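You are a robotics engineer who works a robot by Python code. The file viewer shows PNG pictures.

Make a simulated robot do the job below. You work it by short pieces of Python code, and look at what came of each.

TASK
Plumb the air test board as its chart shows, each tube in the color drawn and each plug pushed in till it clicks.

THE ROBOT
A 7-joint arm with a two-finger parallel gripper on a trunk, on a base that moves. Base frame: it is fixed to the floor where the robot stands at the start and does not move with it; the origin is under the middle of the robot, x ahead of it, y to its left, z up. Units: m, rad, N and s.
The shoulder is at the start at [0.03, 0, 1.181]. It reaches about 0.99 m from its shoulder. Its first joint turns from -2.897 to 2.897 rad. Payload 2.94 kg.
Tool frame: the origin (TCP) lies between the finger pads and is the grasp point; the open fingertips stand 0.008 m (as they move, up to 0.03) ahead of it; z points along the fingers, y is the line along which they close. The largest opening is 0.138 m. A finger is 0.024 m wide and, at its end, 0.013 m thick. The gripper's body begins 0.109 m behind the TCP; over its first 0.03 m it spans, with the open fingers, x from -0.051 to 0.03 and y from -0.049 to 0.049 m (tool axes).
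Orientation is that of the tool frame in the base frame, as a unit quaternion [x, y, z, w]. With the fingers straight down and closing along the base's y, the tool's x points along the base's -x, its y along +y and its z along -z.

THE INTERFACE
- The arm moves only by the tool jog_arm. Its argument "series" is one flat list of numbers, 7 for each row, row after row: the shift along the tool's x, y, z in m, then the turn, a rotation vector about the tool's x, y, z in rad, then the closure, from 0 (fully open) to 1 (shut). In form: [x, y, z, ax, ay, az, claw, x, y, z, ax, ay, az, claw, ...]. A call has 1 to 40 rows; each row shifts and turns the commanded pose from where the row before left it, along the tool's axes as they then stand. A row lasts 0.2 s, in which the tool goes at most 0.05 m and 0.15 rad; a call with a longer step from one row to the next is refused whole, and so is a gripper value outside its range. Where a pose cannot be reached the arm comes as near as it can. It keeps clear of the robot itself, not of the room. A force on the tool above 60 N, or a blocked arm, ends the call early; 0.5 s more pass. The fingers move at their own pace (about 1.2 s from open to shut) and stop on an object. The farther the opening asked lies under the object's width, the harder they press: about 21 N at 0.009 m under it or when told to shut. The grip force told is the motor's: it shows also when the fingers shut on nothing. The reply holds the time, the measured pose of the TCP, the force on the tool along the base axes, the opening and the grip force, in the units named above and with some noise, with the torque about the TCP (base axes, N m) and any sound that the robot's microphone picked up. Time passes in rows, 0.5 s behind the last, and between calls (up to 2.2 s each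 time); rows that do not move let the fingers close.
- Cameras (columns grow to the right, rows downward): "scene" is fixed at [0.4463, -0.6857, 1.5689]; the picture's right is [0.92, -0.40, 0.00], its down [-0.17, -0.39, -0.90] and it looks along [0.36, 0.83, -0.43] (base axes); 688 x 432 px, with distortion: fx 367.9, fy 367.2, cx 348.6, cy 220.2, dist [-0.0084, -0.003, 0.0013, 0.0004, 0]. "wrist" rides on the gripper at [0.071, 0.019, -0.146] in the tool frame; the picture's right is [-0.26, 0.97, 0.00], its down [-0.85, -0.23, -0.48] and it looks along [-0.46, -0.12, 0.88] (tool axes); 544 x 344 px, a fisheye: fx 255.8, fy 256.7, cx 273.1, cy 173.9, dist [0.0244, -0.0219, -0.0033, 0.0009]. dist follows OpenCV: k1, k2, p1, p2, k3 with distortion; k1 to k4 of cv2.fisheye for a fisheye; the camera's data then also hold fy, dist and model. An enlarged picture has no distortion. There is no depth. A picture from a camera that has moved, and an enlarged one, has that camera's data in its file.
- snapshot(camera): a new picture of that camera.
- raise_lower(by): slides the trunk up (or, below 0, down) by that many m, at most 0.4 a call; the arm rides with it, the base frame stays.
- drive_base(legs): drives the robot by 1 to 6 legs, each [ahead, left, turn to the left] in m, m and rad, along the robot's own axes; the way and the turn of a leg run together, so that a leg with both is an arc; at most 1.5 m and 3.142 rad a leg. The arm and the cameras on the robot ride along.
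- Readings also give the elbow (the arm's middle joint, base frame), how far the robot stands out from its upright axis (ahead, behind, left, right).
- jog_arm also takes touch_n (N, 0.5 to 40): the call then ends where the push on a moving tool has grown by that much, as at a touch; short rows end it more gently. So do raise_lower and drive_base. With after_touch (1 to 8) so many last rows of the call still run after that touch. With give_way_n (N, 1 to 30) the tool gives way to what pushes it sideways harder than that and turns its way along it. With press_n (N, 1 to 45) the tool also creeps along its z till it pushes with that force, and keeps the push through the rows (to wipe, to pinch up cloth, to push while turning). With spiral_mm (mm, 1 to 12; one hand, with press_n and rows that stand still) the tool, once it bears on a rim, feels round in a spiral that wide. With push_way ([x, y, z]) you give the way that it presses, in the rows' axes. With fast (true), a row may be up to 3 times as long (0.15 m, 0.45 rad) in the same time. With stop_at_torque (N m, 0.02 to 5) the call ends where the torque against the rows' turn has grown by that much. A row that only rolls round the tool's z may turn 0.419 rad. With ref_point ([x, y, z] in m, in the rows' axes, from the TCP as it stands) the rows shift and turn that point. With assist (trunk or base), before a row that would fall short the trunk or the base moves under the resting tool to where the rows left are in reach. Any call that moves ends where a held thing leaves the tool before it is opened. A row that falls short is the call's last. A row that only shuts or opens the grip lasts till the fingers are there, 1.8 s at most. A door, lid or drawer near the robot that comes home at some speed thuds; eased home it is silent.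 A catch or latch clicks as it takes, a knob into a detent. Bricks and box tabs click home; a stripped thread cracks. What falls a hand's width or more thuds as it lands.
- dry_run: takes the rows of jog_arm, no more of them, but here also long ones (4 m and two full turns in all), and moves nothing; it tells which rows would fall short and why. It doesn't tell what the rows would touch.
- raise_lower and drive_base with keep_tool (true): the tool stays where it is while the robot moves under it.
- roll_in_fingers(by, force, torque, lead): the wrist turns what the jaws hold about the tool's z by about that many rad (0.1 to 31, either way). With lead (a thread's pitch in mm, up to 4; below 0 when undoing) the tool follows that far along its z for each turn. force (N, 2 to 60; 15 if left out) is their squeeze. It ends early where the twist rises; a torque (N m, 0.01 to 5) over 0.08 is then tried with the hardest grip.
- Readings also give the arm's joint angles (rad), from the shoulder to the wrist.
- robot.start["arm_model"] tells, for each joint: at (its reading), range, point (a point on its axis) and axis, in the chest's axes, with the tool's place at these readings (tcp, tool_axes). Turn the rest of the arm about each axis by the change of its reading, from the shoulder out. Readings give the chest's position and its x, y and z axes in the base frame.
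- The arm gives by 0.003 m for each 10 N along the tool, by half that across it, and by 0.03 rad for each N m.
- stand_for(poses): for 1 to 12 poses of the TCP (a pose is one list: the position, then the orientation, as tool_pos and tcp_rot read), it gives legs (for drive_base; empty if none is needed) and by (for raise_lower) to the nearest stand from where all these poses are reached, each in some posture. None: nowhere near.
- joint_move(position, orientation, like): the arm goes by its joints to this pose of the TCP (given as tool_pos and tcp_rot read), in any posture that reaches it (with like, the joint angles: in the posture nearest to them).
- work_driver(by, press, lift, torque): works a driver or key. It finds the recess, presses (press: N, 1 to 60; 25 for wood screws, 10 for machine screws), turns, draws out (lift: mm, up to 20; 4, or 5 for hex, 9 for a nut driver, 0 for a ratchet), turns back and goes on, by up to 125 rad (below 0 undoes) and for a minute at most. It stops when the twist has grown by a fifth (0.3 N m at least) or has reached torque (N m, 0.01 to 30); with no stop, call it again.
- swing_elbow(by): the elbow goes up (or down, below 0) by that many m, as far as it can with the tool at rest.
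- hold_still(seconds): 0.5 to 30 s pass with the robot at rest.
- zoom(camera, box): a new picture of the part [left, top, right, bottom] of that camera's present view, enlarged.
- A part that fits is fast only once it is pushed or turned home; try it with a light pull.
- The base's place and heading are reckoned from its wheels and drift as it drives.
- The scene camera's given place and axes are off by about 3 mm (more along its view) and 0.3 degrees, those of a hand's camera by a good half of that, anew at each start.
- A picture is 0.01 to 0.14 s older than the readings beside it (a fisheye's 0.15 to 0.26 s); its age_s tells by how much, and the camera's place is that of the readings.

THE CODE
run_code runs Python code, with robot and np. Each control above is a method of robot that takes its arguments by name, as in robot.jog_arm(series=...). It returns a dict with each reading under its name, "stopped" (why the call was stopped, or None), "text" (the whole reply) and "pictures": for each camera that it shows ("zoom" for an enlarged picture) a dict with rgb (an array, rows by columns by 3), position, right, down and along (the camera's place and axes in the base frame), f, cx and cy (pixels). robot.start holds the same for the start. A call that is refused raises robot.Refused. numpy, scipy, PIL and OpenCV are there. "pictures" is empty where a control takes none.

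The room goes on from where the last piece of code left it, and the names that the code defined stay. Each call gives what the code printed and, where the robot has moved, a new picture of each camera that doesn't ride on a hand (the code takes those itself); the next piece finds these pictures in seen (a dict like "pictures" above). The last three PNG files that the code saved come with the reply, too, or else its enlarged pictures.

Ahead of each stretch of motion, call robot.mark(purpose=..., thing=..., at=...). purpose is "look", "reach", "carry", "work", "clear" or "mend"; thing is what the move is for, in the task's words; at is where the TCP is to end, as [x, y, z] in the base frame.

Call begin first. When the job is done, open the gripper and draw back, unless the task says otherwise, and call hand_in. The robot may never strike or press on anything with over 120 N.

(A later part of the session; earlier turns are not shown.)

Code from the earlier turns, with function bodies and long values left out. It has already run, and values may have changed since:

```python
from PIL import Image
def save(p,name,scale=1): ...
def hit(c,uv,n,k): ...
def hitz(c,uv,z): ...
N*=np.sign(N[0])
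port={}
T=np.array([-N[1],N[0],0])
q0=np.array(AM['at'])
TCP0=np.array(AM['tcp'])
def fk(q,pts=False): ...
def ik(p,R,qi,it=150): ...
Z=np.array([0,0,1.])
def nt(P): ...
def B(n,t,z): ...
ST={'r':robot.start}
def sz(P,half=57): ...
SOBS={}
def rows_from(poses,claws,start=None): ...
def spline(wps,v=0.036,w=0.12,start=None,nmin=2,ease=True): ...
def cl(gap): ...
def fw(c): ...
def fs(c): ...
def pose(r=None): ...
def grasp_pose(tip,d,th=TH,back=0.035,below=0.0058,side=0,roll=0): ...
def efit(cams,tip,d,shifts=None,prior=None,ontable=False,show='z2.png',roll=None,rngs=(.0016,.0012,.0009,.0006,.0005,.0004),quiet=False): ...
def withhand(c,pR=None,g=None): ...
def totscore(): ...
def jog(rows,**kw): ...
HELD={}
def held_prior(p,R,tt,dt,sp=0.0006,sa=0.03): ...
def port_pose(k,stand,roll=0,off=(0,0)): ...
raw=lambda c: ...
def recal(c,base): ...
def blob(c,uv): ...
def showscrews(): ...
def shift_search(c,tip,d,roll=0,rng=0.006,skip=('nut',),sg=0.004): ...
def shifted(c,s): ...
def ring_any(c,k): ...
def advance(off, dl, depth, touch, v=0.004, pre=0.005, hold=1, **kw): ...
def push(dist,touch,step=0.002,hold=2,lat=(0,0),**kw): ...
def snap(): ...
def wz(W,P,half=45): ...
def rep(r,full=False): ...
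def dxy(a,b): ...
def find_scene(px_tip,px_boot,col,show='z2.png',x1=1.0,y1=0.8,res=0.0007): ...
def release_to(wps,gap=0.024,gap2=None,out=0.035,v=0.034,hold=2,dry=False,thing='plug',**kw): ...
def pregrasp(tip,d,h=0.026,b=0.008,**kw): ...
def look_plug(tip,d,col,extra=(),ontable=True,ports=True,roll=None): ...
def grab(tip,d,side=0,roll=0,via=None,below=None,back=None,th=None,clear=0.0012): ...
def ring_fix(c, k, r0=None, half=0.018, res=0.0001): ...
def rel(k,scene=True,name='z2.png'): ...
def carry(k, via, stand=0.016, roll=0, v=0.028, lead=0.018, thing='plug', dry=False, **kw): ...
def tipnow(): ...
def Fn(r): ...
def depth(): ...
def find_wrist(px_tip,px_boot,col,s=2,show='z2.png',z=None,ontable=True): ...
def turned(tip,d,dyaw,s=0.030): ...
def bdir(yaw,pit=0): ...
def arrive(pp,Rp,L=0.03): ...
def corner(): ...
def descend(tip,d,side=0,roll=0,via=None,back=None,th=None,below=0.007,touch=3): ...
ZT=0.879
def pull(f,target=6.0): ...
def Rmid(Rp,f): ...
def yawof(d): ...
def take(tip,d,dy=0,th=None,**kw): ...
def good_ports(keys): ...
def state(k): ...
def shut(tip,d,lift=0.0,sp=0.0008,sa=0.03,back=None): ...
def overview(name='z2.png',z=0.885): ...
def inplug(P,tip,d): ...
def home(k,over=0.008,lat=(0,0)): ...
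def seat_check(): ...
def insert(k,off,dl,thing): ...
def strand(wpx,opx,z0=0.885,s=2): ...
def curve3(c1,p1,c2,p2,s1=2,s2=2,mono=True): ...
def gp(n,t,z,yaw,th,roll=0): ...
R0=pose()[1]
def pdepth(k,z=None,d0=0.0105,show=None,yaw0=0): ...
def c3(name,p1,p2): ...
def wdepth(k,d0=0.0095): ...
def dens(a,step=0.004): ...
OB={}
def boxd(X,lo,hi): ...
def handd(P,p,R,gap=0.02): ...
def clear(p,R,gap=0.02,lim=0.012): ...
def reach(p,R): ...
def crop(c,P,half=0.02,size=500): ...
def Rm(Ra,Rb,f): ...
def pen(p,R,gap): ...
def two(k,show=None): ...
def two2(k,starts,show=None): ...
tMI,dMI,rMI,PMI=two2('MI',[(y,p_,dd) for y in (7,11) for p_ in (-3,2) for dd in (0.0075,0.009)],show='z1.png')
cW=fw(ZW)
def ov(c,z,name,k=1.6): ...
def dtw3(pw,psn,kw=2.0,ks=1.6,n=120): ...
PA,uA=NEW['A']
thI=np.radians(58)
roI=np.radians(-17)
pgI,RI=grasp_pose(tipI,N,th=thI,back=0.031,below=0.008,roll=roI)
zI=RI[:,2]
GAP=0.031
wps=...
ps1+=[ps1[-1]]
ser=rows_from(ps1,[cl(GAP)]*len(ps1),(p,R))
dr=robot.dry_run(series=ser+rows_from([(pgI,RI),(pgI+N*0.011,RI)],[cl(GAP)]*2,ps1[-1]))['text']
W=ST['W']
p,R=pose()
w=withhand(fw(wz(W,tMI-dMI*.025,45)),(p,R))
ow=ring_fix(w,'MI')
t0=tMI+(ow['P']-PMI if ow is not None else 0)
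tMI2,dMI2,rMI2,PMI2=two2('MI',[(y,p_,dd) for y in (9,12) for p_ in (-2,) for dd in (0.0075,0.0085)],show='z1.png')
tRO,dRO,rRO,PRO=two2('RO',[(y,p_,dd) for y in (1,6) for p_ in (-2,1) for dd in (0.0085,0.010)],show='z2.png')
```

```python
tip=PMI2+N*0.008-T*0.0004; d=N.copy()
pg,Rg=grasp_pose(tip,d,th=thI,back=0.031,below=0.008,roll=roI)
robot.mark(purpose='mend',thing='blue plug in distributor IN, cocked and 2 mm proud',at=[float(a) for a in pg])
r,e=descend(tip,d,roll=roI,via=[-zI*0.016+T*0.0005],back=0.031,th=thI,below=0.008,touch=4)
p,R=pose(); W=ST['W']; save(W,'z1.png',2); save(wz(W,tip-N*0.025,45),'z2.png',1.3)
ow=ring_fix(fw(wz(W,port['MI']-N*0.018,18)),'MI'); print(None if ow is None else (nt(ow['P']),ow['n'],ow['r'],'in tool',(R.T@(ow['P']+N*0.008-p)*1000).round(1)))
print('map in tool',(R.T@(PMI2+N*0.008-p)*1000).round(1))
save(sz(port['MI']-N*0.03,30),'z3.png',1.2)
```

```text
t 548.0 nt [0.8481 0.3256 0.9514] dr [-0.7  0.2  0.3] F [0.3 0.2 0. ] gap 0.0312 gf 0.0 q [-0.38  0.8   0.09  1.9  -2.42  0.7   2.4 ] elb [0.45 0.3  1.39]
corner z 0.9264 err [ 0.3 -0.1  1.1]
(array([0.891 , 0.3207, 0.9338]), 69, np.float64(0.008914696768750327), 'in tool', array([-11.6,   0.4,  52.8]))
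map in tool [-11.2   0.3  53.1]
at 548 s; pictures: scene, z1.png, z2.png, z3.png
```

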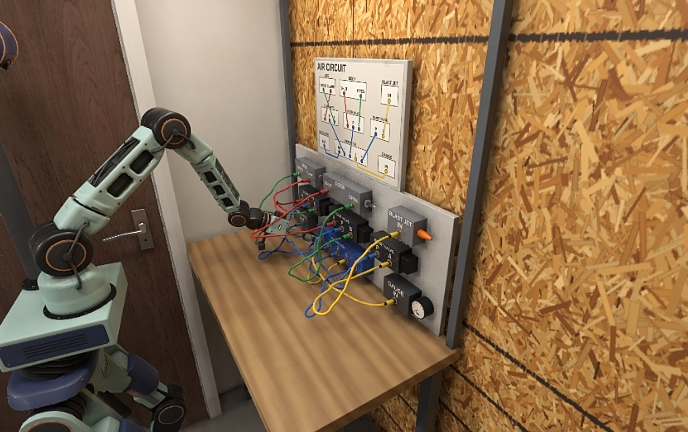

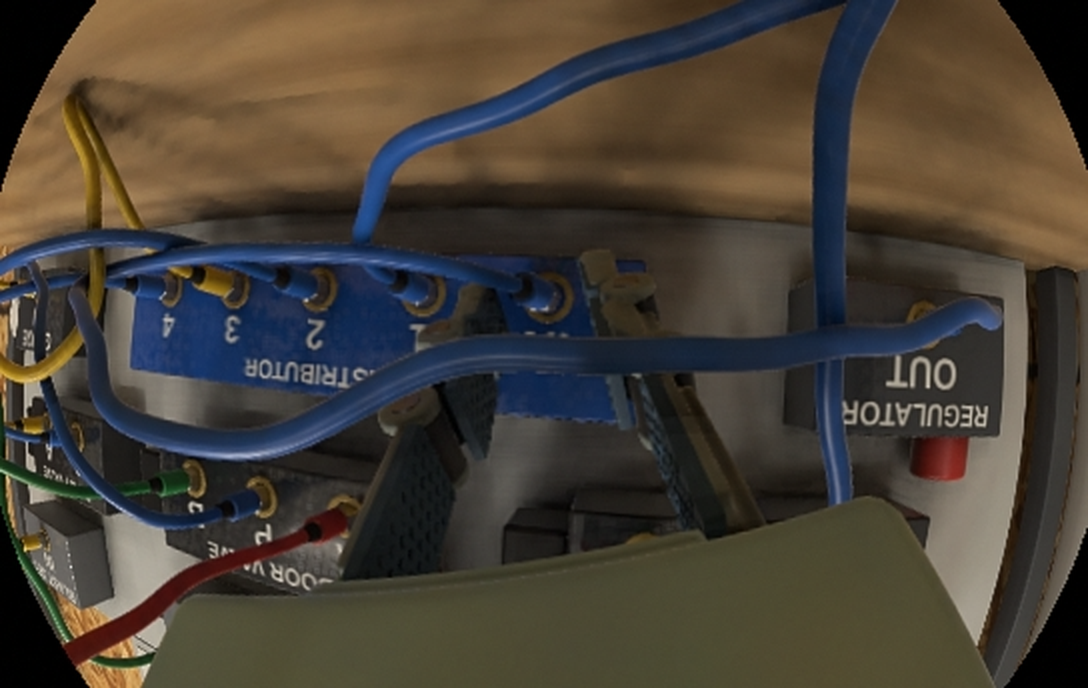

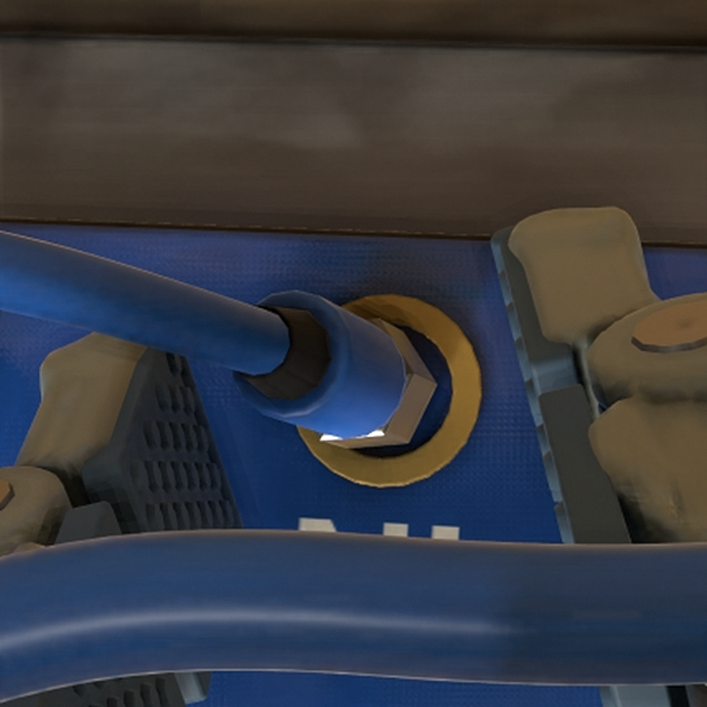

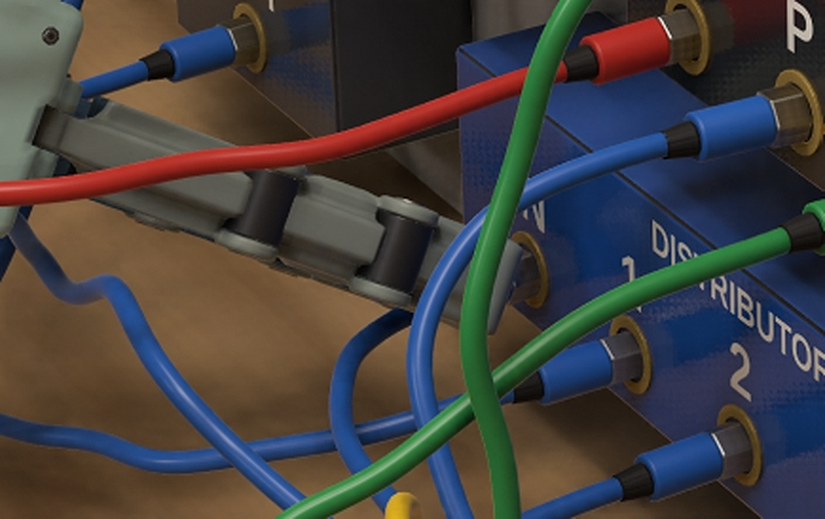

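```python
r=jog([[0,0,0,0,0,0,1.0]]); p,R=pose(); print('moment',nt(np.array(r['moment'])))
HELD['t']=R.T@(ow['P']+N*0.008-p); HELD['t'][1]=0; HELD['d']=R.T@N; ST['P0']=tipnow()-N*0.008
save(wz(ST['W'],port['MI']-N*0.02,40),'z1.png',1.0); Pc3=port['MI']-N*0.008; cA=fs(sz(port['MI']-N*0.012,14))
if 0.0115<r['finger_gap']<0.0142:
    robot.mark(purpose='work',thing='blue plug in distributor IN: press home',at=[float(a) for a in p+N*0.002])
    a=R.T@N*0.0026
    r=jog([[*a,0,0,0,1]]*4+[[0,0,0,0,0,0,1]]*2,touch_n=24); print((depth()*1000).round(1),'moment',nt(np.array(r['moment'])))
cB=fs(sz(port['MI']-N*0.012,14)); save(wz(ST['W'],port['MI']-N*0.02,40),'z2.png',1.0)
Image.fromarray(np.hstack([crop(cA,Pc3),crop(cB,Pc3)])).save('z3.png')
```

```text
t 548.8 nt [0.8479 0.3227 0.9505] dr [-0.9  0.6 -1.3] F [-0.3 -1.6 -0.1] gap 0.0128 gf 20.9 q [-0.38  0.8   0.09  1.9  -2.42  0.7   2.4 ] elb [0.45 0.3  1.39]
moment [-0.0252  0.0341 -0.07  ]
t 550.2 nt [0.8514 0.3246 0.9508] dr [ 0.3  1.9 -0.8] F [-15.5  -2.6   1.2] gap 0.0125 gf 20.9 q [-0.38  0.8   0.09  1.88 -2.39  0.67  2.37] elb [0.45 0.29 1.39]
[11.3  1.9 -0.2] moment [-0.0465  0.2294 -0.08  ]
at 550 s; pictures: scene, z1.png, z2.png, z3.png
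```

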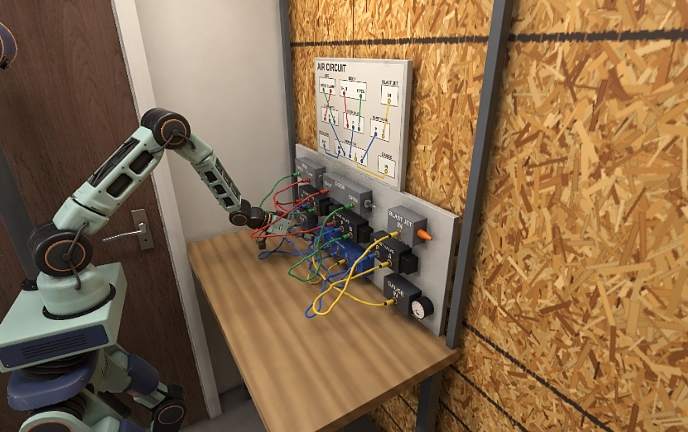

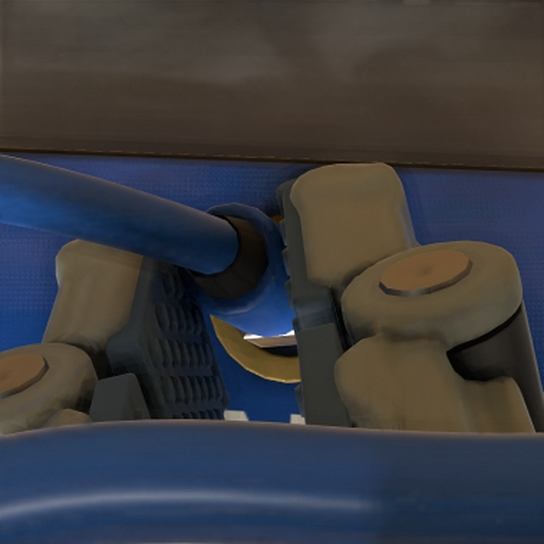

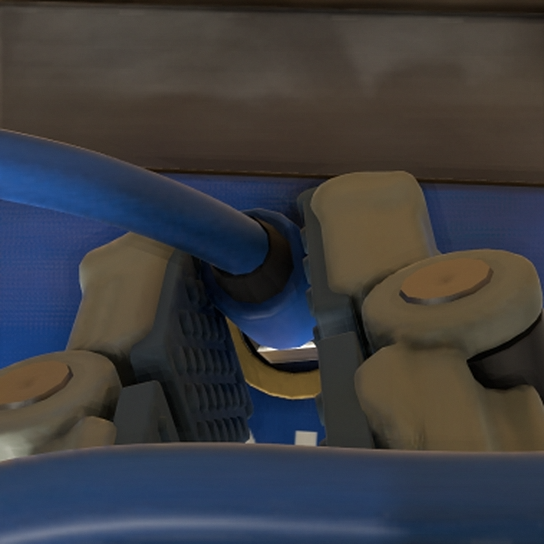

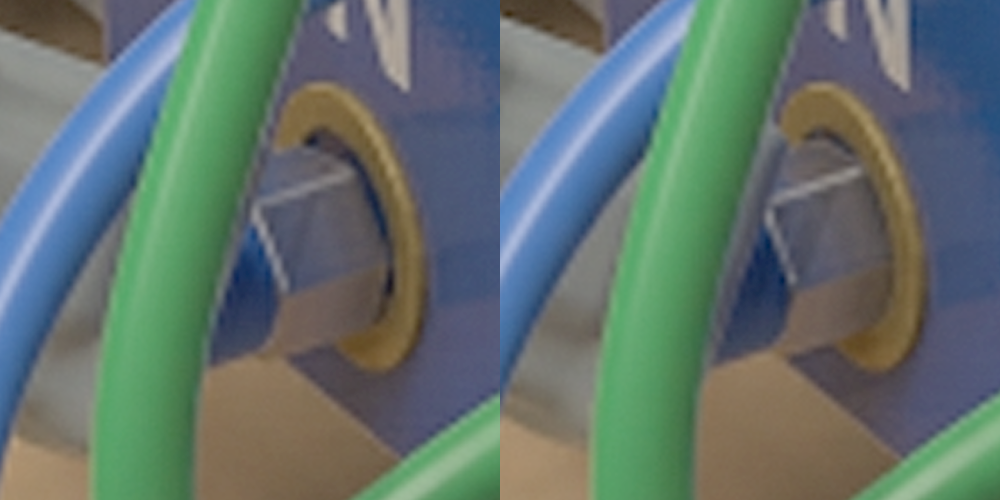

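```python
r=pull(Fn(ST['r']),5.5); print('moment',nt(np.array(r['moment'])))
cC=fs(sz(port['MI']-N*0.012,14)); Image.fromarray(np.hstack([crop(cB,Pc3),crop(cC,Pc3)])).save('z1.png')
P,u,e=dtw3([(838,825),(858,788),(882,720),(882,650),(855,570),(850,470),(845,400),(815,330),(793,270),(797,200),(820,100),(870,40),(915,12),(935,10)],[(670,35),(615,45),(560,65),(520,92),(490,145),(465,175),(430,205),(410,250),(385,295),(350,325),(310,342),(280,340),(272,330)])
OB['VO']=(P,u); Q=np.array([nt(x) for x in P]); print('VO err',e.mean(),e.max(),' '.join('(%.2f,%.3f,%.3f)'%tuple(Q[i]) for i in np.linspace(0,len(Q)-1,12).astype(int)))
OB['A']=(PA[(uA>0.075)&(uA<uA[-1]-0.065)],uA[(uA>0.075)&(uA<uA[-1]-0.065)])
tipR=PRO+N*0.0088; res=[]
for th in (40,46,52,58,64,70):
    for ro in (-50,-40,-30,-20,-10,0,10,20,35):
        pg_,R_=grasp_pose(tipR,N,th=np.radians(th),back=0.031,below=0.008,roll=np.radians(ro)); cost=0
        for k,(P,u) in OB.items():
            e=handd(P,pg_,R_,0.026); lev=np.maximum(np.minimum(u,u[-1]-u if k in('R2',) else (uA[-1]-u if k=='A' else 9))-0.036,0.03)
            cost+=(np.maximum(0.003-e,0)/lev**2).max()
        res.append((cost,th,ro,clear(pg_,R_,0.026,lim=0.006),'wrist t %.2f'%(nt(pg_-R_[:,2]*0.33)[1]+0.06)))
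res.sort()
for a in res[:16]: print('%.2f'%a[0],a[1:])
```

```text
t 551.1 nt [0.8511 0.3247 0.9504] dr [0.5 1.1 0.2] F [ 3.7 -0.1  0. ] gap 0.0125 gf 21.3 q [-0.37  0.8   0.1   1.9  -2.42  0.7   2.4 ] elb [0.45 0.29 1.39]
tip-port [11.3  2.3  0.1]
moment [ 0.0099 -0.0015  0.11  ]
VO err 0.0006161052396406605 0.0036031874042303695 (0.89,0.484,1.141) (0.86,0.481,1.143) (0.84,0.480,1.140) (0.81,0.479,1.133) (0.79,0.475,1.117) (0.77,0.469,1.098) (0.74,0.467,1.083) (0.73,0.467,1.062) (0.71,0.459,1.042) (0.69,0.455,1.027) (0.66,0.459,1.019) (0.65,0.483,1.018)
0.00 (40, -50, '', 'wrist t 0.76')
0.00 (40, -40, '', 'wrist t 0.73')
0.00 (40, -30, '', 'wrist t 0.69')
0.00 (40, -20, '', 'wrist t 0.64')
0.00 (46, -50, '', 'wrist t 0.74')
0.00 (46, -40, '', 'wrist t 0.71')
0.00 (46, -30, '', 'wrist t 0.68')
0.00 (46, -20, '', 'wrist t 0.64')
0.00 (52, -50, '', 'wrist t 0.72')
0.00 (52, -40, '', 'wrist t 0.69')
0.00 (52, -30, '', 'wrist t 0.66')
0.00 (52, -20, '', 'wrist t 0.63')
0.00 (58, -50, '', 'wrist t 0.70')
0.00 (58, -40, '', 'wrist t 0.67')
0.00 (58, -30, '', 'wrist t 0.65')
0.00 (64, -50, '', 'wrist t 0.67')
at 551 s; pictures: scene, z1.png
```

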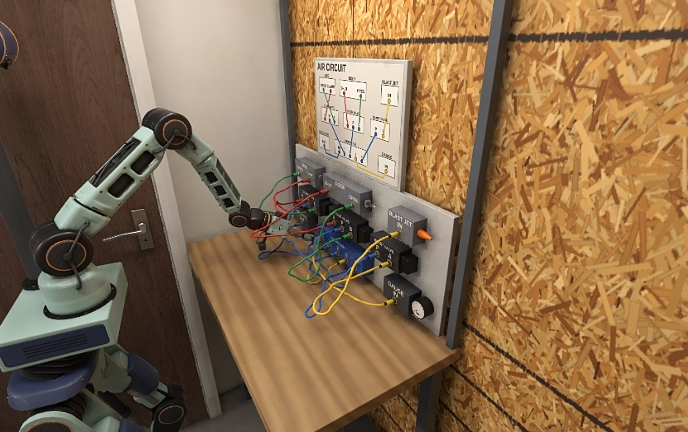

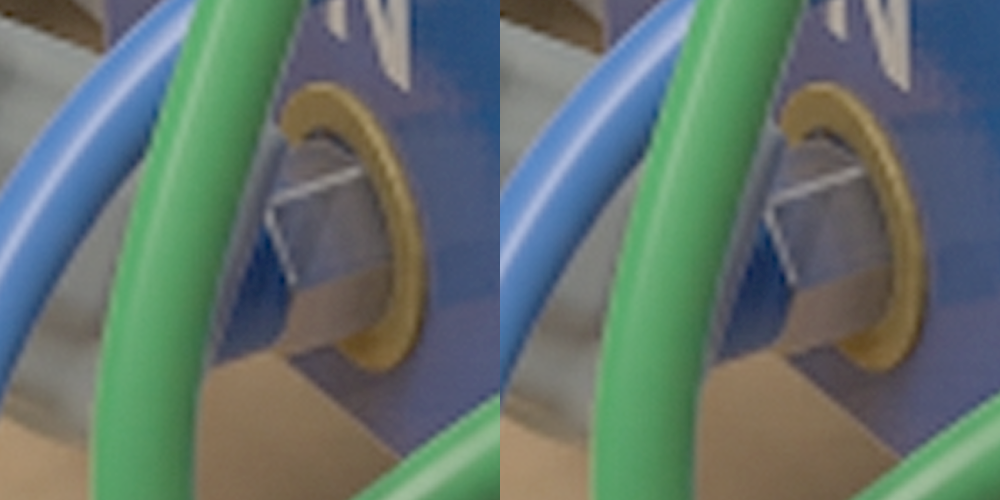

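```python
p,R=pose()
ps=spline([(pgI-zI*0.018+T*0.001,RI),(pgI-zI*0.045+T*0.009,RI)],v=0.02,start=(p,R)); ps+=[ps[-1]]
robot.mark(purpose='clear',thing='blue plug in distributor IN',at=[float(a) for a in ps[-1][0]])
ser=[0,0,0,0,0,0,cl(0.028)]+rows_from(ps,[cl(0.028)]*len(ps),(p,R)); ST['claw']=cl(0.028); r=rep(robot.jog_arm(series=ser))
W=ST['W']; save(W,'z3.png',2)
o_=two2('MI',[(y,-1,dd) for y in (2,5,8) for dd in (0.0085,0.010)],show='z1.png')
tRO,dRO,rRO,PRO=two2('RO',[(6,-1,0.0085),(6,-1,0.010)],show='z2.png')
_=pdepth('GI',d0=0.0095)
```

```text
t 553.3 nt [0.8068 0.343  0.9706] dr [-2.1  0.6 -0.6] F [-0.1  0.6  0.5] gap 0.028 gf 0.1 q [-0.44  0.7   0.1   2.02 -2.35  0.74  2.39] elb [0.42 0.31 1.42]
Traceback (most recent call last):
  File "code193", line 6, in <module>
    o_=two2('MI',[(y,-1,dd) for y in (2,5,8) for dd in (0.0085,0.010)],show='z1.png')
  File "code181", line 3, in two2
    P0=o['P']; c0,uv0=SOBS[k]; Ps=hit(fs(c0),uv0,N,port[k]@N)
       ~^^^^^
TypeError: 'NoneType' object is not subscriptable
at 553 s; pictures: scene, z3.png
```

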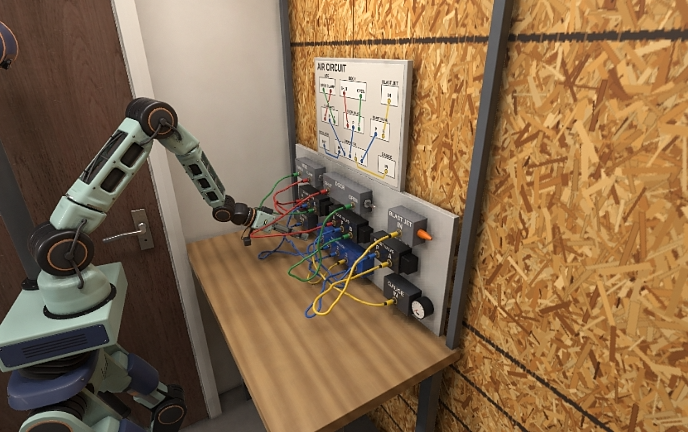

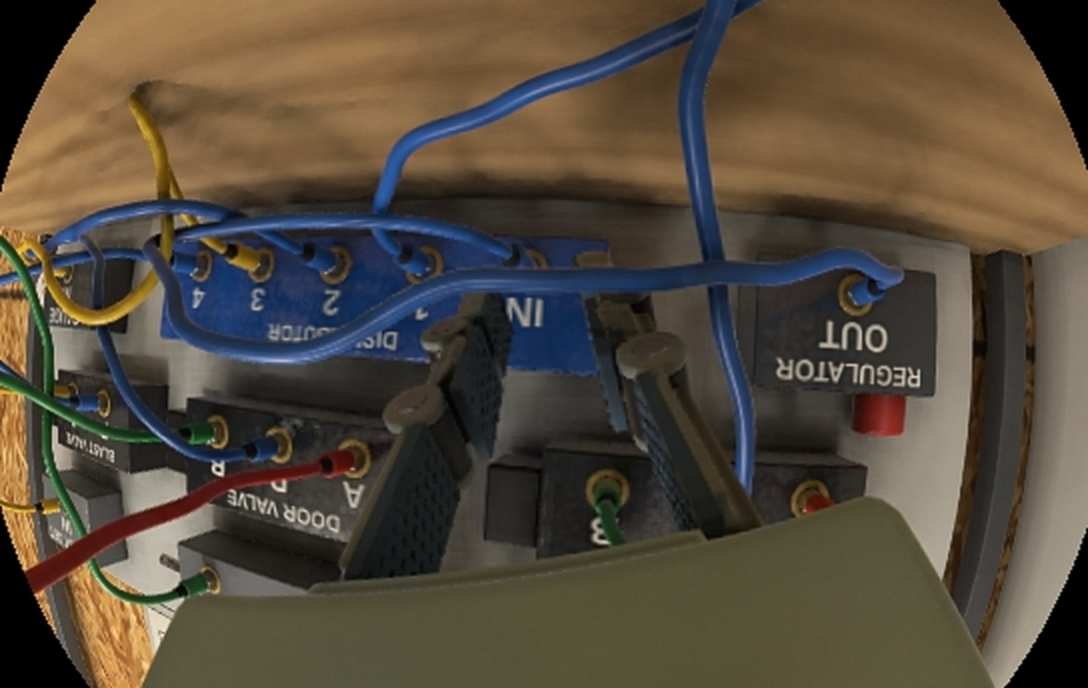

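```python
def two3(k,starts,show=None,ref=None,quiet=False):
    cw=fw(wz(W,port[k]-N*0.018,20)); cs=fs(sz(port[k]-N*0.018,20))
    o=ring_fix(cw,k) if ref is None else None
    if o is None:
        if ref is None: print(k,'no ring'); return
        P0=port[k]+np.mean([ring_fix(fw(wz(W,port[j]-N*0.01,18)),j)['P']-port[j] for j in ref],0)
    else: P0=o['P']
    c0,uv0=SOBS[k]; Ps=hit(fs(c0),uv0,N,port[k]@N); cs2=dict(cs); cs2['position']=np.array(cs['position'])+(P0-Ps); out=[]
    for yw,pt,dd in starts:
        d0=bdir(yw,pt); t,d=efit([cw,cs2],P0+N*0.006+d0*(dd-0.006),d0,shifts=[1e-5,1e-5],show=None,quiet=True,rngs=(.0012,.001,.0007,.0005,.0004)); x,D,e=ST['fit']
        out.append((sum((a[4]*np.exp(-0.5*(b/0.00015)**2)).sum() for a,b in zip(D,e)),t,d,x[5]))
    out.sort(key=lambda a:-a[0])
    for sc,t,d,_ in out[:1 if quiet else 3]: print(k,'tip-port',(nt(t-P0)*1000).round(1),'at mouth',(nt(t-d*((t-P0)@N)/(d@N)-P0)*1000).round(1)[1:],'yaw %.1f pitch %.1f score %.0f'%(yawof(d),np.degrees(np.arcsin(d[2])),sc))
    sc,t,d,rl_=out[0]
    if show: efit([cw,cs2],t,d,shifts=[1e-5,1e-5],show=show,quiet=True,roll=rl_,rngs=(.0004,))
    return t,d,rl_,P0
o_=two3('MI',[(y,-1,dd) for y in (2,5,8) for dd in (0.0085,0.010)],show='z1.png',ref=['M2','M1'])
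tRO,dRO,rRO,PRO=two3('RO',[(6,-1,0.0085),(6,-1,0.010)],show='z2.png')
_=pdepth('GI',d0=0.0095)
cD=fs(sz(port['MI']-N*0.012,14)); Image.fromarray(np.hstack([crop(cA,Pc3),crop(cC,Pc3),crop(cD,Pc3)])).save('z3.png')
```

```text
MI tip-port [ 9.5  0.1 -0.3] at mouth [-0.4 -0.3] yaw 2.8 pitch -0.2 score 173
MI tip-port [ 9.5  0.1 -0.3] at mouth [-0.3 -0.3] yaw 2.9 pitch -0.1 score 172
MI tip-port [ 8.7  0.9 -0.6] at mouth [-0.2 -0.3] yaw 7.4 pitch -1.9 score 147
RO tip-port [ 9.1  0.5 -0.3] at mouth [-0.4 -0.1] yaw 6.2 pitch -0.9 score 199
RO tip-port [ 9.1  0.5 -0.3] at mouth [-0.5 -0.1] yaw 6.2 pitch -0.9 score 198
GI depth 9.6 yaw -3.1 pitch -0.8 score 165
at 553 s; pictures: z1.png, z2.png, z3.png
```

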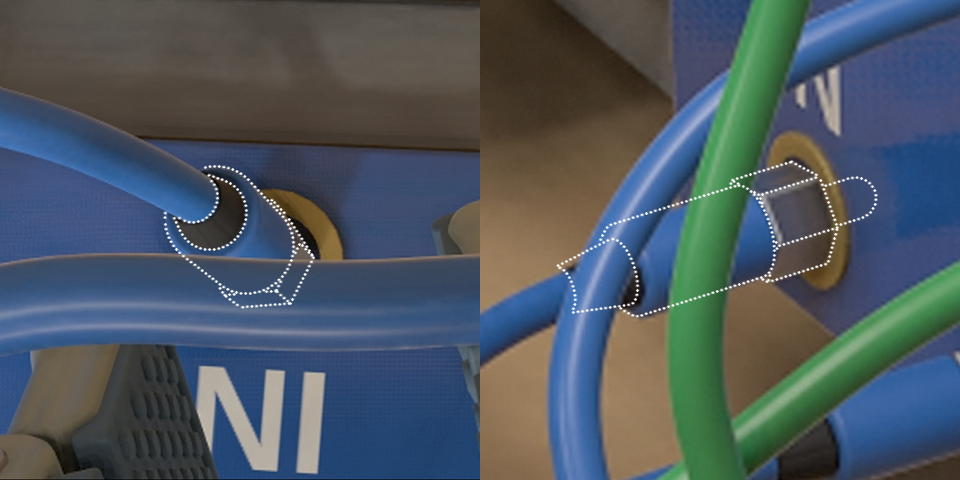

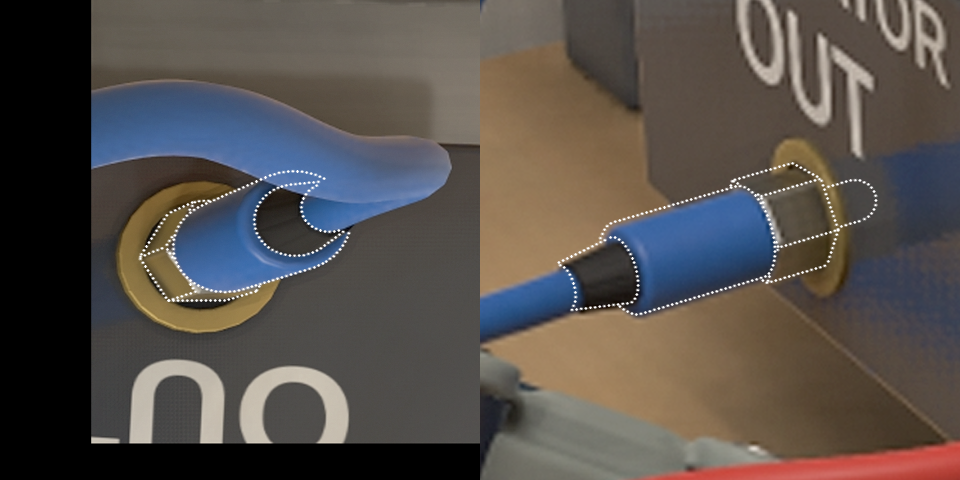

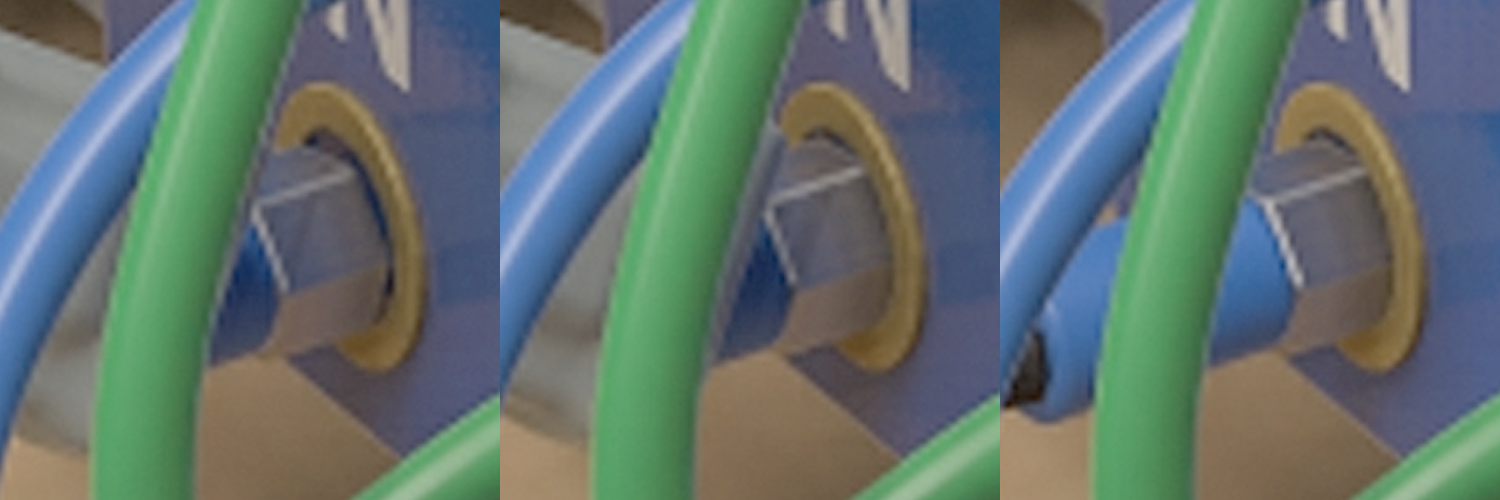

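```python
for uv in [(935,488),(1000,345),(1085,158)]: print('table edge',nt(hitz(cW,np.array(uv)/2.0,ZT)).round(3))
r=ST['r']; ch=np.array(r['chest position']); CA_=np.array(r['chest axes']).T; qn=np.array(r['joint angles'])
def armpts(p_,R_,qi):
    q,e=ik(CA_.T@(p_-ch),CA_.T@R_,qi); _,_,J,A=fk(q,True); return q,e,np.array([nt(ch+CA_@j) for j in J]),np.array([nt(CA_@a) for a in A])
p,R=pose(); q,e,J,A=armpts(p,R,qn); print(q.round(2),e); print(J.round(3))
for th,ro in ((58,-20),(60,-16),(64,-20),(52,-20)):
    pg_,R_=grasp_pose(tipR,N,th=np.radians(th),back=0.031,below=0.008,roll=np.radians(ro)); q,e,J,A=armpts(pg_,R_,qn)
    print(th,ro,q.round(2),'e %.4f'%e,'J5',J[4].round(3),'J6',J[5].round(3),'J7',J[6].round(3),'ax6',A[5].round(2))
    for s in (0,0.03,0.06,0.1):
        print('    ',s,' | '.join(clear(pg_-R_[:,2]*s+T*o,R_,0.028,lim=0.006) for o in (0,0.01,0.02)))
```

```text
table edge [0.928 0.672 0.879]
table edge [0.846 0.672 0.879]
table edge [0.767 0.673 0.879]
[-0.42  0.69  0.12  1.69 -1.1   0.58  1.3 ] 1.3821538458177836e-05
[[0.176 0.228 1.023]
 [0.176 0.228 1.163]
 [0.242 0.246 1.247]
 [0.421 0.3   1.419]
 [0.515 0.341 1.362]
 [0.664 0.412 1.191]
 [0.701 0.395 1.134]]
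58 -20 [-0.6   1.01  0.25  1.15 -1.04  0.93  1.22] e 0.0000 J5 [0.553 0.444 1.294] J6 [0.705 0.576 1.167] J7 [0.742 0.555 1.111] ax6 [-0.75  0.28 -0.6 ]
     0 CB -2@212 | CB 4@-36 | 
     0.03 CB -7@220 | CB -1@228 | 
     0.06 CB -7@220 | CB -1@228 | 
     0.1  |  | 
60 -16 [-0.58  0.96  0.24  1.25 -1.08  0.82  1.31] e 0.0001 J5 [0.549 0.431 1.304] J6 [0.696 0.558 1.167] J7 [0.736 0.542 1.111] ax6 [-0.76  0.23 -0.6 ]
     0 CB -5@232 VO 5@-36 | CB -0@216 | 
     0.03 CB -16@224 VO 5@-36 | CB -9@232 | CB -4@236
     0.06 CB -16@224 | CB -9@232 | CB -4@236
     0.1 CB -3@216 | CB 2@-36 | 
64 -20 [-0.64  0.97  0.19  1.29 -1.18  0.82  1.41] e 0.0000 J5 [0.538 0.447 1.297] J6 [0.679 0.57  1.15 ] J7 [0.723 0.551 1.098] ax6 [-0.75  0.08 -0.66]
     0 CB -6@240 VO 4@-36 | CB 4@-36 | 
     0.03 CB -16@240 VO -1@268 | CB -10@248 VO 2@-36 | CB -2@252
     0.06 CB -18@240 VO -1@268 | CB -10@248 VO 2@-36 | CB -2@252
     0.1 CB -6@228 VO 1@268 | CB -1@236 VO 4@-36 | CB 4@-36
52 -20 [-0.59  1.08  0.29  0.97 -0.92  1.06  1.06] e 0.0000 J5 [0.569 0.443 1.285] J6 [0.733 0.581 1.182] J7 [0.764 0.56  1.123] ax6 [-0.71  0.45 -0.54]
     0  |  | 
     0.03  |  | 
     0.06  |  | 
     0.1  |  |
at 553 s; pictures: none, as the robot has not moved
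```

```python
am=robot.start['arm_model']; print({k:(v if k!='joints' else v[:1]) for k,v in am.items()} if isinstance(am,dict) else am)
print(R0,TCP0,q0)
```

```text
{'at': [0.17523, 0.41312, -0.21328, 1.96297, 0.12147, 0.77754, -0.4578], 'range': [[-2.86234, 2.86234], [-1.46608, 2.05949], [-2.56563, 2.56563], [0.03491, 2.56563], [-2.86234, 2.86234], [-2.00713, 2.00713], [-3.00197, 3.00197]], 'point': [[0.03, 0.0, -0.14], [0.03, 0.0, 0.0], [0.0727, -0.0076, 0.0989], [0.2012, -0.0377, 0.3163], [0.2952, -0.0794, 0.2603], [0.445, -0.1532, 0.0907], [0.445, -0.1532, 0.0207]], 'axis': [[0.0, 0.0, -1.0], [0.1743, 0.9847, 0.0], [0.3954, -0.07, 0.9159], [0.3613, 0.9286, -0.085], [0.6293, -0.3101, -0.7127], [0.442, 0.897, -0.0001], [0.0, -0.0001, -1.0]], 'slides': [False, False, False, False, False, False, False], 'tcp': [0.445, -0.1532, -0.1813], 'tool_axes': [[-1.0, 0.0, 0.0], [0.0, 1.0, -0.0001], [0.0, -0.0001, -1.0]]}
[[-0.8907 -0.1396  0.4326]
 [-0.1238  0.9902  0.0647]
 [-0.4374  0.0041 -0.8993]] [ 0.445  -0.1532 -0.1813] [ 0.1752  0.4131 -0.2133  1.963   0.1215  0.7775 -0.4578]
at 553 s; pictures: none, as the robot has not moved
```

```python
R0=np.array(am['tool_axes']).T
p,R=pose(); q,e,J,A=armpts(p,R,qn); print(q.round(2),qn.round(2),e)
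thR=np.radians(55); roR=np.radians(-19)
tipR=PRO+N*0.009; pgR,RR=grasp_pose(tipR,N,th=thR,back=0.031,below=0.008,roll=roR); zR=RR[:,2]
wpsA=[(pgI-zI*0.08+T*0.016,RI),(pgI-zI*0.12+T*0.02,RI),(pgI-zI*0.165+T*0.023+Z*0.008,RI)]
psA=spline(wpsA,v=0.022,start=(p,R),ease=False)
psA+=spline([(B(0.678,0.385,1.105),RI),(B(0.675,0.45,1.145),Rm(RI,RR,0.5)),(B(0.71,0.52,1.125),RR),(B(0.755,0.528,1.06),RR),(pgR-zR*0.075+T*0.002+Z*0.008,RR)],v=0.028,start=psA[-1],ease=False)
psA+=spline([(pgR-zR*0.030,RR)],v=0.017,start=psA[-1],ease=False); psA+=[psA[-1]]
q=qn
for i,(p_,R_) in enumerate(psA+[(pgR,RR)]):
    q,e,J,A=armpts(p_,R_,q); print(i,nt(p_).round(3),'J6',J[5].round(2),'q',q[4:].round(2),clear(p_,R_,0.028,lim=0.008))
ser=rows_from(psA,[cl(0.028)]*len(psA),(p,R))
print(robot.dry_run(series=ser+rows_from([(pgR,RR),(pgR+N*0.011,RR)],[cl(0.028)]*2,psA[-1]))['text'])
```

```text
[-0.44  0.7   0.1   2.02 -2.35  0.75  2.39] [-0.44  0.7   0.1   2.02 -2.35  0.74  2.39] 2.4537425453558453e-06
0 [0.791 0.351 0.982] J6 [0.56 0.39 1.12] q [-2.32  0.76  2.39] DS -3@228
1 [0.775 0.357 0.993] J6 [0.54 0.4  1.13] q [-2.29  0.78  2.38] DS 0@228
2 [0.757 0.362 1.003] J6 [0.53 0.4  1.14] q [-2.25  0.79  2.37] 
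3 [0.741 0.367 1.014] J6 [0.51 0.41 1.15] q [-2.21  0.8   2.36] 
4 [0.725 0.371 1.027] J6 [0.49 0.41 1.16] q [-2.17  0.8   2.34] 
5 [0.709 0.375 1.04 ] J6 [0.48 0.42 1.18] q [-2.11  0.8   2.31] 
6 [0.695 0.378 1.068] J6 [0.46 0.42 1.21] q [-2.02  0.78  2.23] 
7 [0.683 0.382 1.092] J6 [0.45 0.42 1.23] q [-1.93  0.76  2.14] 
8 [0.676 0.388 1.111] J6 [0.45 0.43 1.25] q [-1.83  0.75  2.05] 
9 [0.673 0.408 1.13 ] J6 [0.44 0.45 1.27] q [-1.69  0.77  1.91] 
10 [0.674 0.437 1.143] J6 [0.45 0.48 1.28] q [-1.57  0.81  1.81] 
11 [0.678 0.463 1.144] J6 [0.45 0.51 1.29] q [-1.51  0.86  1.76] 
12 [0.69  0.492 1.139] J6 [0.46 0.54 1.28] q [-1.48  0.9   1.72] 
13 [0.704 0.515 1.13 ] J6 [0.48 0.56 1.28] q [-1.47  0.93  1.7 ] 
14 [0.717 0.523 1.117] J6 [0.49 0.57 1.27] q [-1.48  0.93  1.7 ] 
15 [0.733 0.527 1.095] J6 [0.51 0.58 1.24] q [-1.52  0.92  1.73] 
16 [0.749 0.529 1.07 ] J6 [0.53 0.58 1.22] q [-1.57  0.9   1.78] 
17 [0.763 0.526 1.046] J6 [0.54 0.58 1.19] q [-1.62  0.88  1.81] 
18 [0.777 0.521 1.024] J6 [0.55 0.57 1.17] q [-1.67  0.86  1.86] 
19 [0.79  0.513 1.001] J6 [0.57 0.56 1.15] q [-1.72  0.84  1.9 ] CB 6@-36
20 [0.802 0.509 0.99 ] J6 [0.58 0.56 1.14] q [-1.74  0.82  1.91] CB 1@208
21 [0.814 0.506 0.979] J6 [0.59 0.56 1.13] q [-1.76  0.81  1.91] CB -1@208
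22 [0.827 0.502 0.968] J6 [0.6  0.55 1.12] q [-1.78  0.79  1.92] CB -2@212
23 [0.827 0.502 0.968] J6 [0.6  0.55 1.12] q [-1.78  0.79  1.92] CB -2@212
24 [0.851 0.497 0.952] J6 [0.63 0.55 1.1 ] q [-1.79  0.76  1.9 ] CB -2@212
every row is in reach
at 553 s; pictures: scene
```

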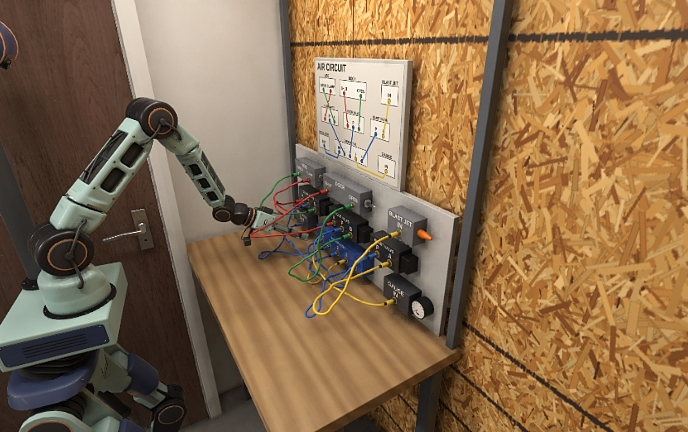

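```python
print('door handle',nt(hit(fs(seen['scene']),(118,235),T,B(0,0.63,0)@T)).round(2))
robot.mark(purpose='mend',thing='blue plug in regulator OUT, cocked and 1 mm proud',at=[float(a) for a in psA[-1][0]])
ST['claw']=cl(0.028); r=rep(robot.jog_arm(series=ser))
W=ST['W']; save(W,'z1.png',2)
o_=two3('RO',[(6,-1,0.0085),(6,-1,0.010)],show='z2.png')
if o_ is not None: tRO,dRO,rRO,PRO=o_; p,R=pose(); print(nt(PRO),'in tool',(R.T@(PRO+N*0.009-p)*1000).round(1))
o_=two3('MI',[(3,0,0.0095),(6,-1,0.0085)],show='z3.png')
```

```text
door handle [0.27 0.63 0.99]
t 556.8 nt [0.7008 0.5036 1.1309] dr [-2.1 -0.3 -0.7] F [-0.3 -0.8  0.7] gap 0.028 gf 0.0 q [-0.76  0.39  0.27  1.93 -1.47  0.93  1.71] elb [0.31 0.33 1.48]
   > the wrist leant on something, up to 17 N
   > stops so far: 1
   > stopped in row 16: the arm was blocked; the commanded pose is now the measured one
RO tip-port [10.7  0.2 -0.8] at mouth [-0.9 -0.6] yaw 5.5 pitch -1.0 score 247
RO tip-port [10.8  0.1 -0.8] at mouth [-0.9 -0.6] yaw 5.5 pitch -1.0 score 244
[0.891  0.4888 0.9328] in tool [ 44.7  52.8 272.7]
MI tip-port [10.   0.2 -0.1] at mouth [-0.5 -0.2] yaw 3.6 pitch 0.5 score 244
MI tip-port [10.   0.2 -0.1] at mouth [-0.4 -0.2] yaw 3.7 pitch 0.4 score 244
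at 557 s; pictures: scene, z1.png, z2.png, z3.png
```

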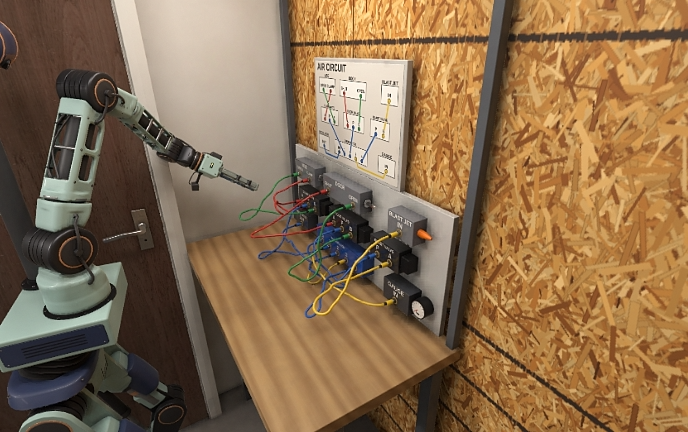

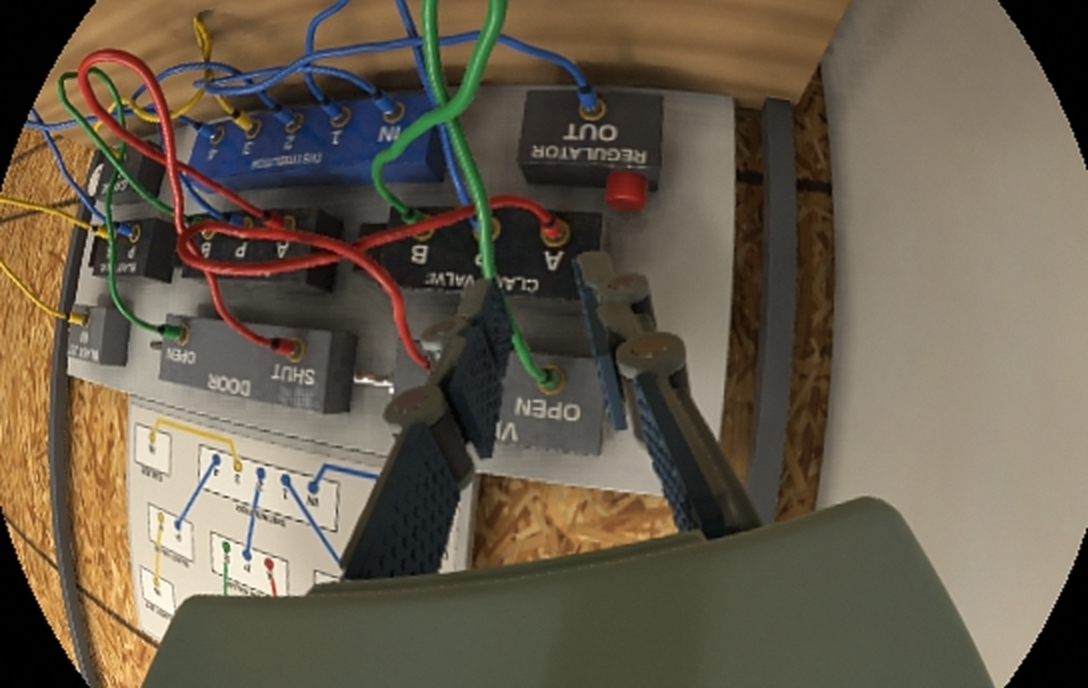

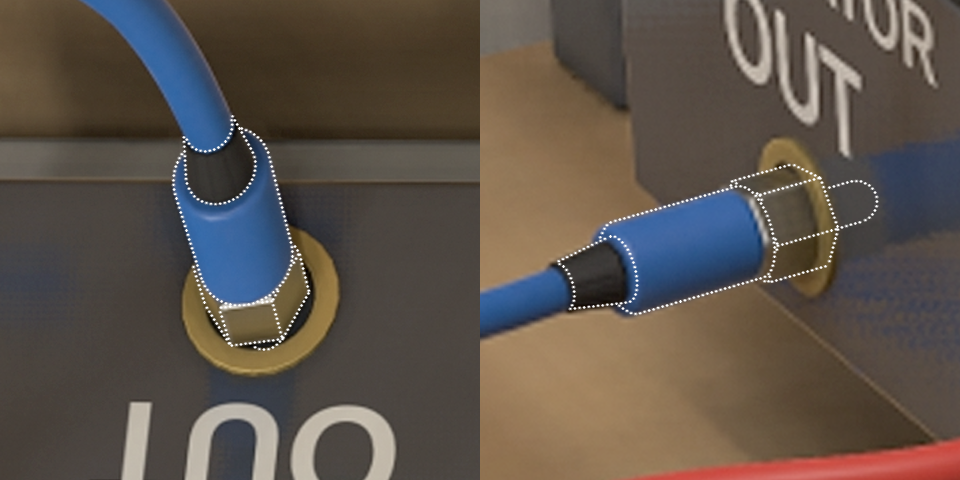

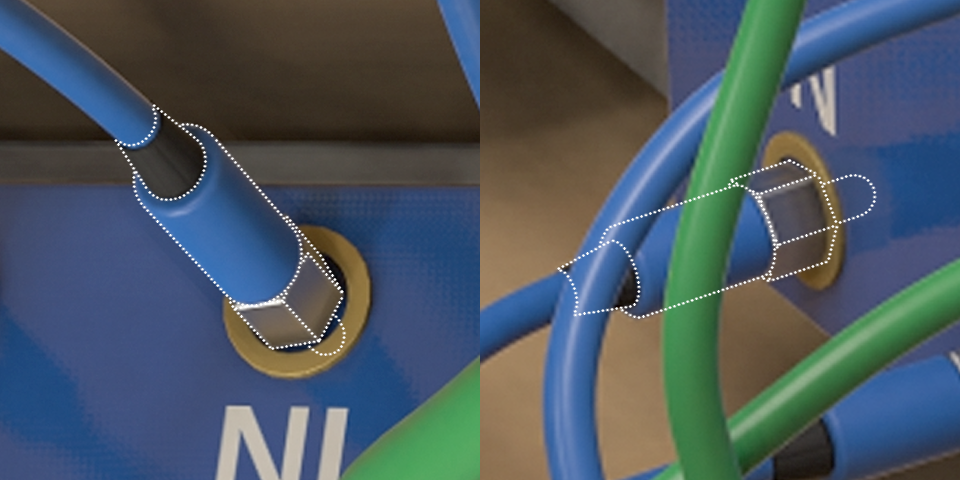

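```python
r=ST['r']; print(r['text']); ch=np.array(r['chest position']); CA_=np.array(r['chest axes']).T; qn=np.array(r['joint angles'])
p,R=pose(); q,e,J,A=armpts(p,R,qn); print(J.round(3)); print(A.round(2))
z=robot.zoom(camera='scene',box=[120,90,260,240])['pictures']['zoom']; save(z,'z1.png',1.8)
c=fs(seen['scene'])
for nm,uv in [('frame right edge top',(118,5)),('frame right edge',(165,150)),('frame right edge low',(190,245)),('frame floor',(222,415)),('frame left floor',(205,420))]:
    print(nm,[nt(hit(c,uv,T,B(0,t_,0)@T)).round(2) for t_ in (0.62,0.672)],nt(hitz(c,uv,0)).round(3))
```

```text
time: 556.8
tool_pos: [0.6177, 0.6019, 1.1307]
tcp_rot: [-0.137, 0.866, -0.113, 0.468]
ft_force: [-0.2, -0.8, 0.7]
moment: [0.0, 0.01, 0.01]
finger_gap: 0.028
finger_force: 0.0
joint angles: [-0.759, 0.386, 0.271, 1.929, -1.473, 0.93, 1.709]
elbow: [0.2559, 0.3702, 1.4832]
joints allow a turn about the tool's z of: [1.222, -4.712]
the wrist leant on something, up to 17 N
trunk travel left (down, up): [-0.383, 0.071]
robot x, y, heading: [0.1039, 0.2517, -0.005]
stands out: [0.541, 0.283, 0.423, 0.283]
chest position: [0.1107, 0.2494, 1.1633]
chest axes: [[1.0, -0.0042, -0.0001], [0.0042, 1.0, 0.0012], [0.0001, -0.0012, 1.0]]
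stops so far: 1
stopped in row 16: the arm was blocked; the commanded pose is now the measured one
[[0.176 0.226 1.023]
 [0.176 0.226 1.163]
 [0.21  0.249 1.263]
 [0.308 0.328 1.484]
 [0.374 0.412 1.435]
 [0.477 0.557 1.277]
 [0.535 0.543 1.239]]
[[ 0.    0.   -1.  ]
 [-0.57  0.82  0.  ]
 [ 0.31  0.22  0.93]
 [-0.75  0.65  0.1 ]
 [ 0.43  0.61 -0.66]
 [-0.57 -0.39 -0.73]
 [ 0.82 -0.19 -0.54]]
frame right edge top [array([0.42, 0.62, 1.69]), array([0.43, 0.67, 1.69])] [ -0.702 -18.239   0.   ]
frame right edge [array([0.47, 0.62, 1.26]), array([0.47, 0.67, 1.25])] [0.982 6.28  0.   ]
frame right edge low [array([0.48, 0.62, 0.89]), array([0.49, 0.67, 0.87])] [0.669 2.429 0.   ]
frame floor [array([ 0.47,  0.62, -0.04]), array([ 0.47,  0.67, -0.1 ])] [0.463 0.587 0.   ]
frame left floor [array([ 0.39,  0.62, -0.02]), array([ 0.39,  0.67, -0.08])] [0.389 0.602 0.   ]
at 557 s; pictures: z1.png
```

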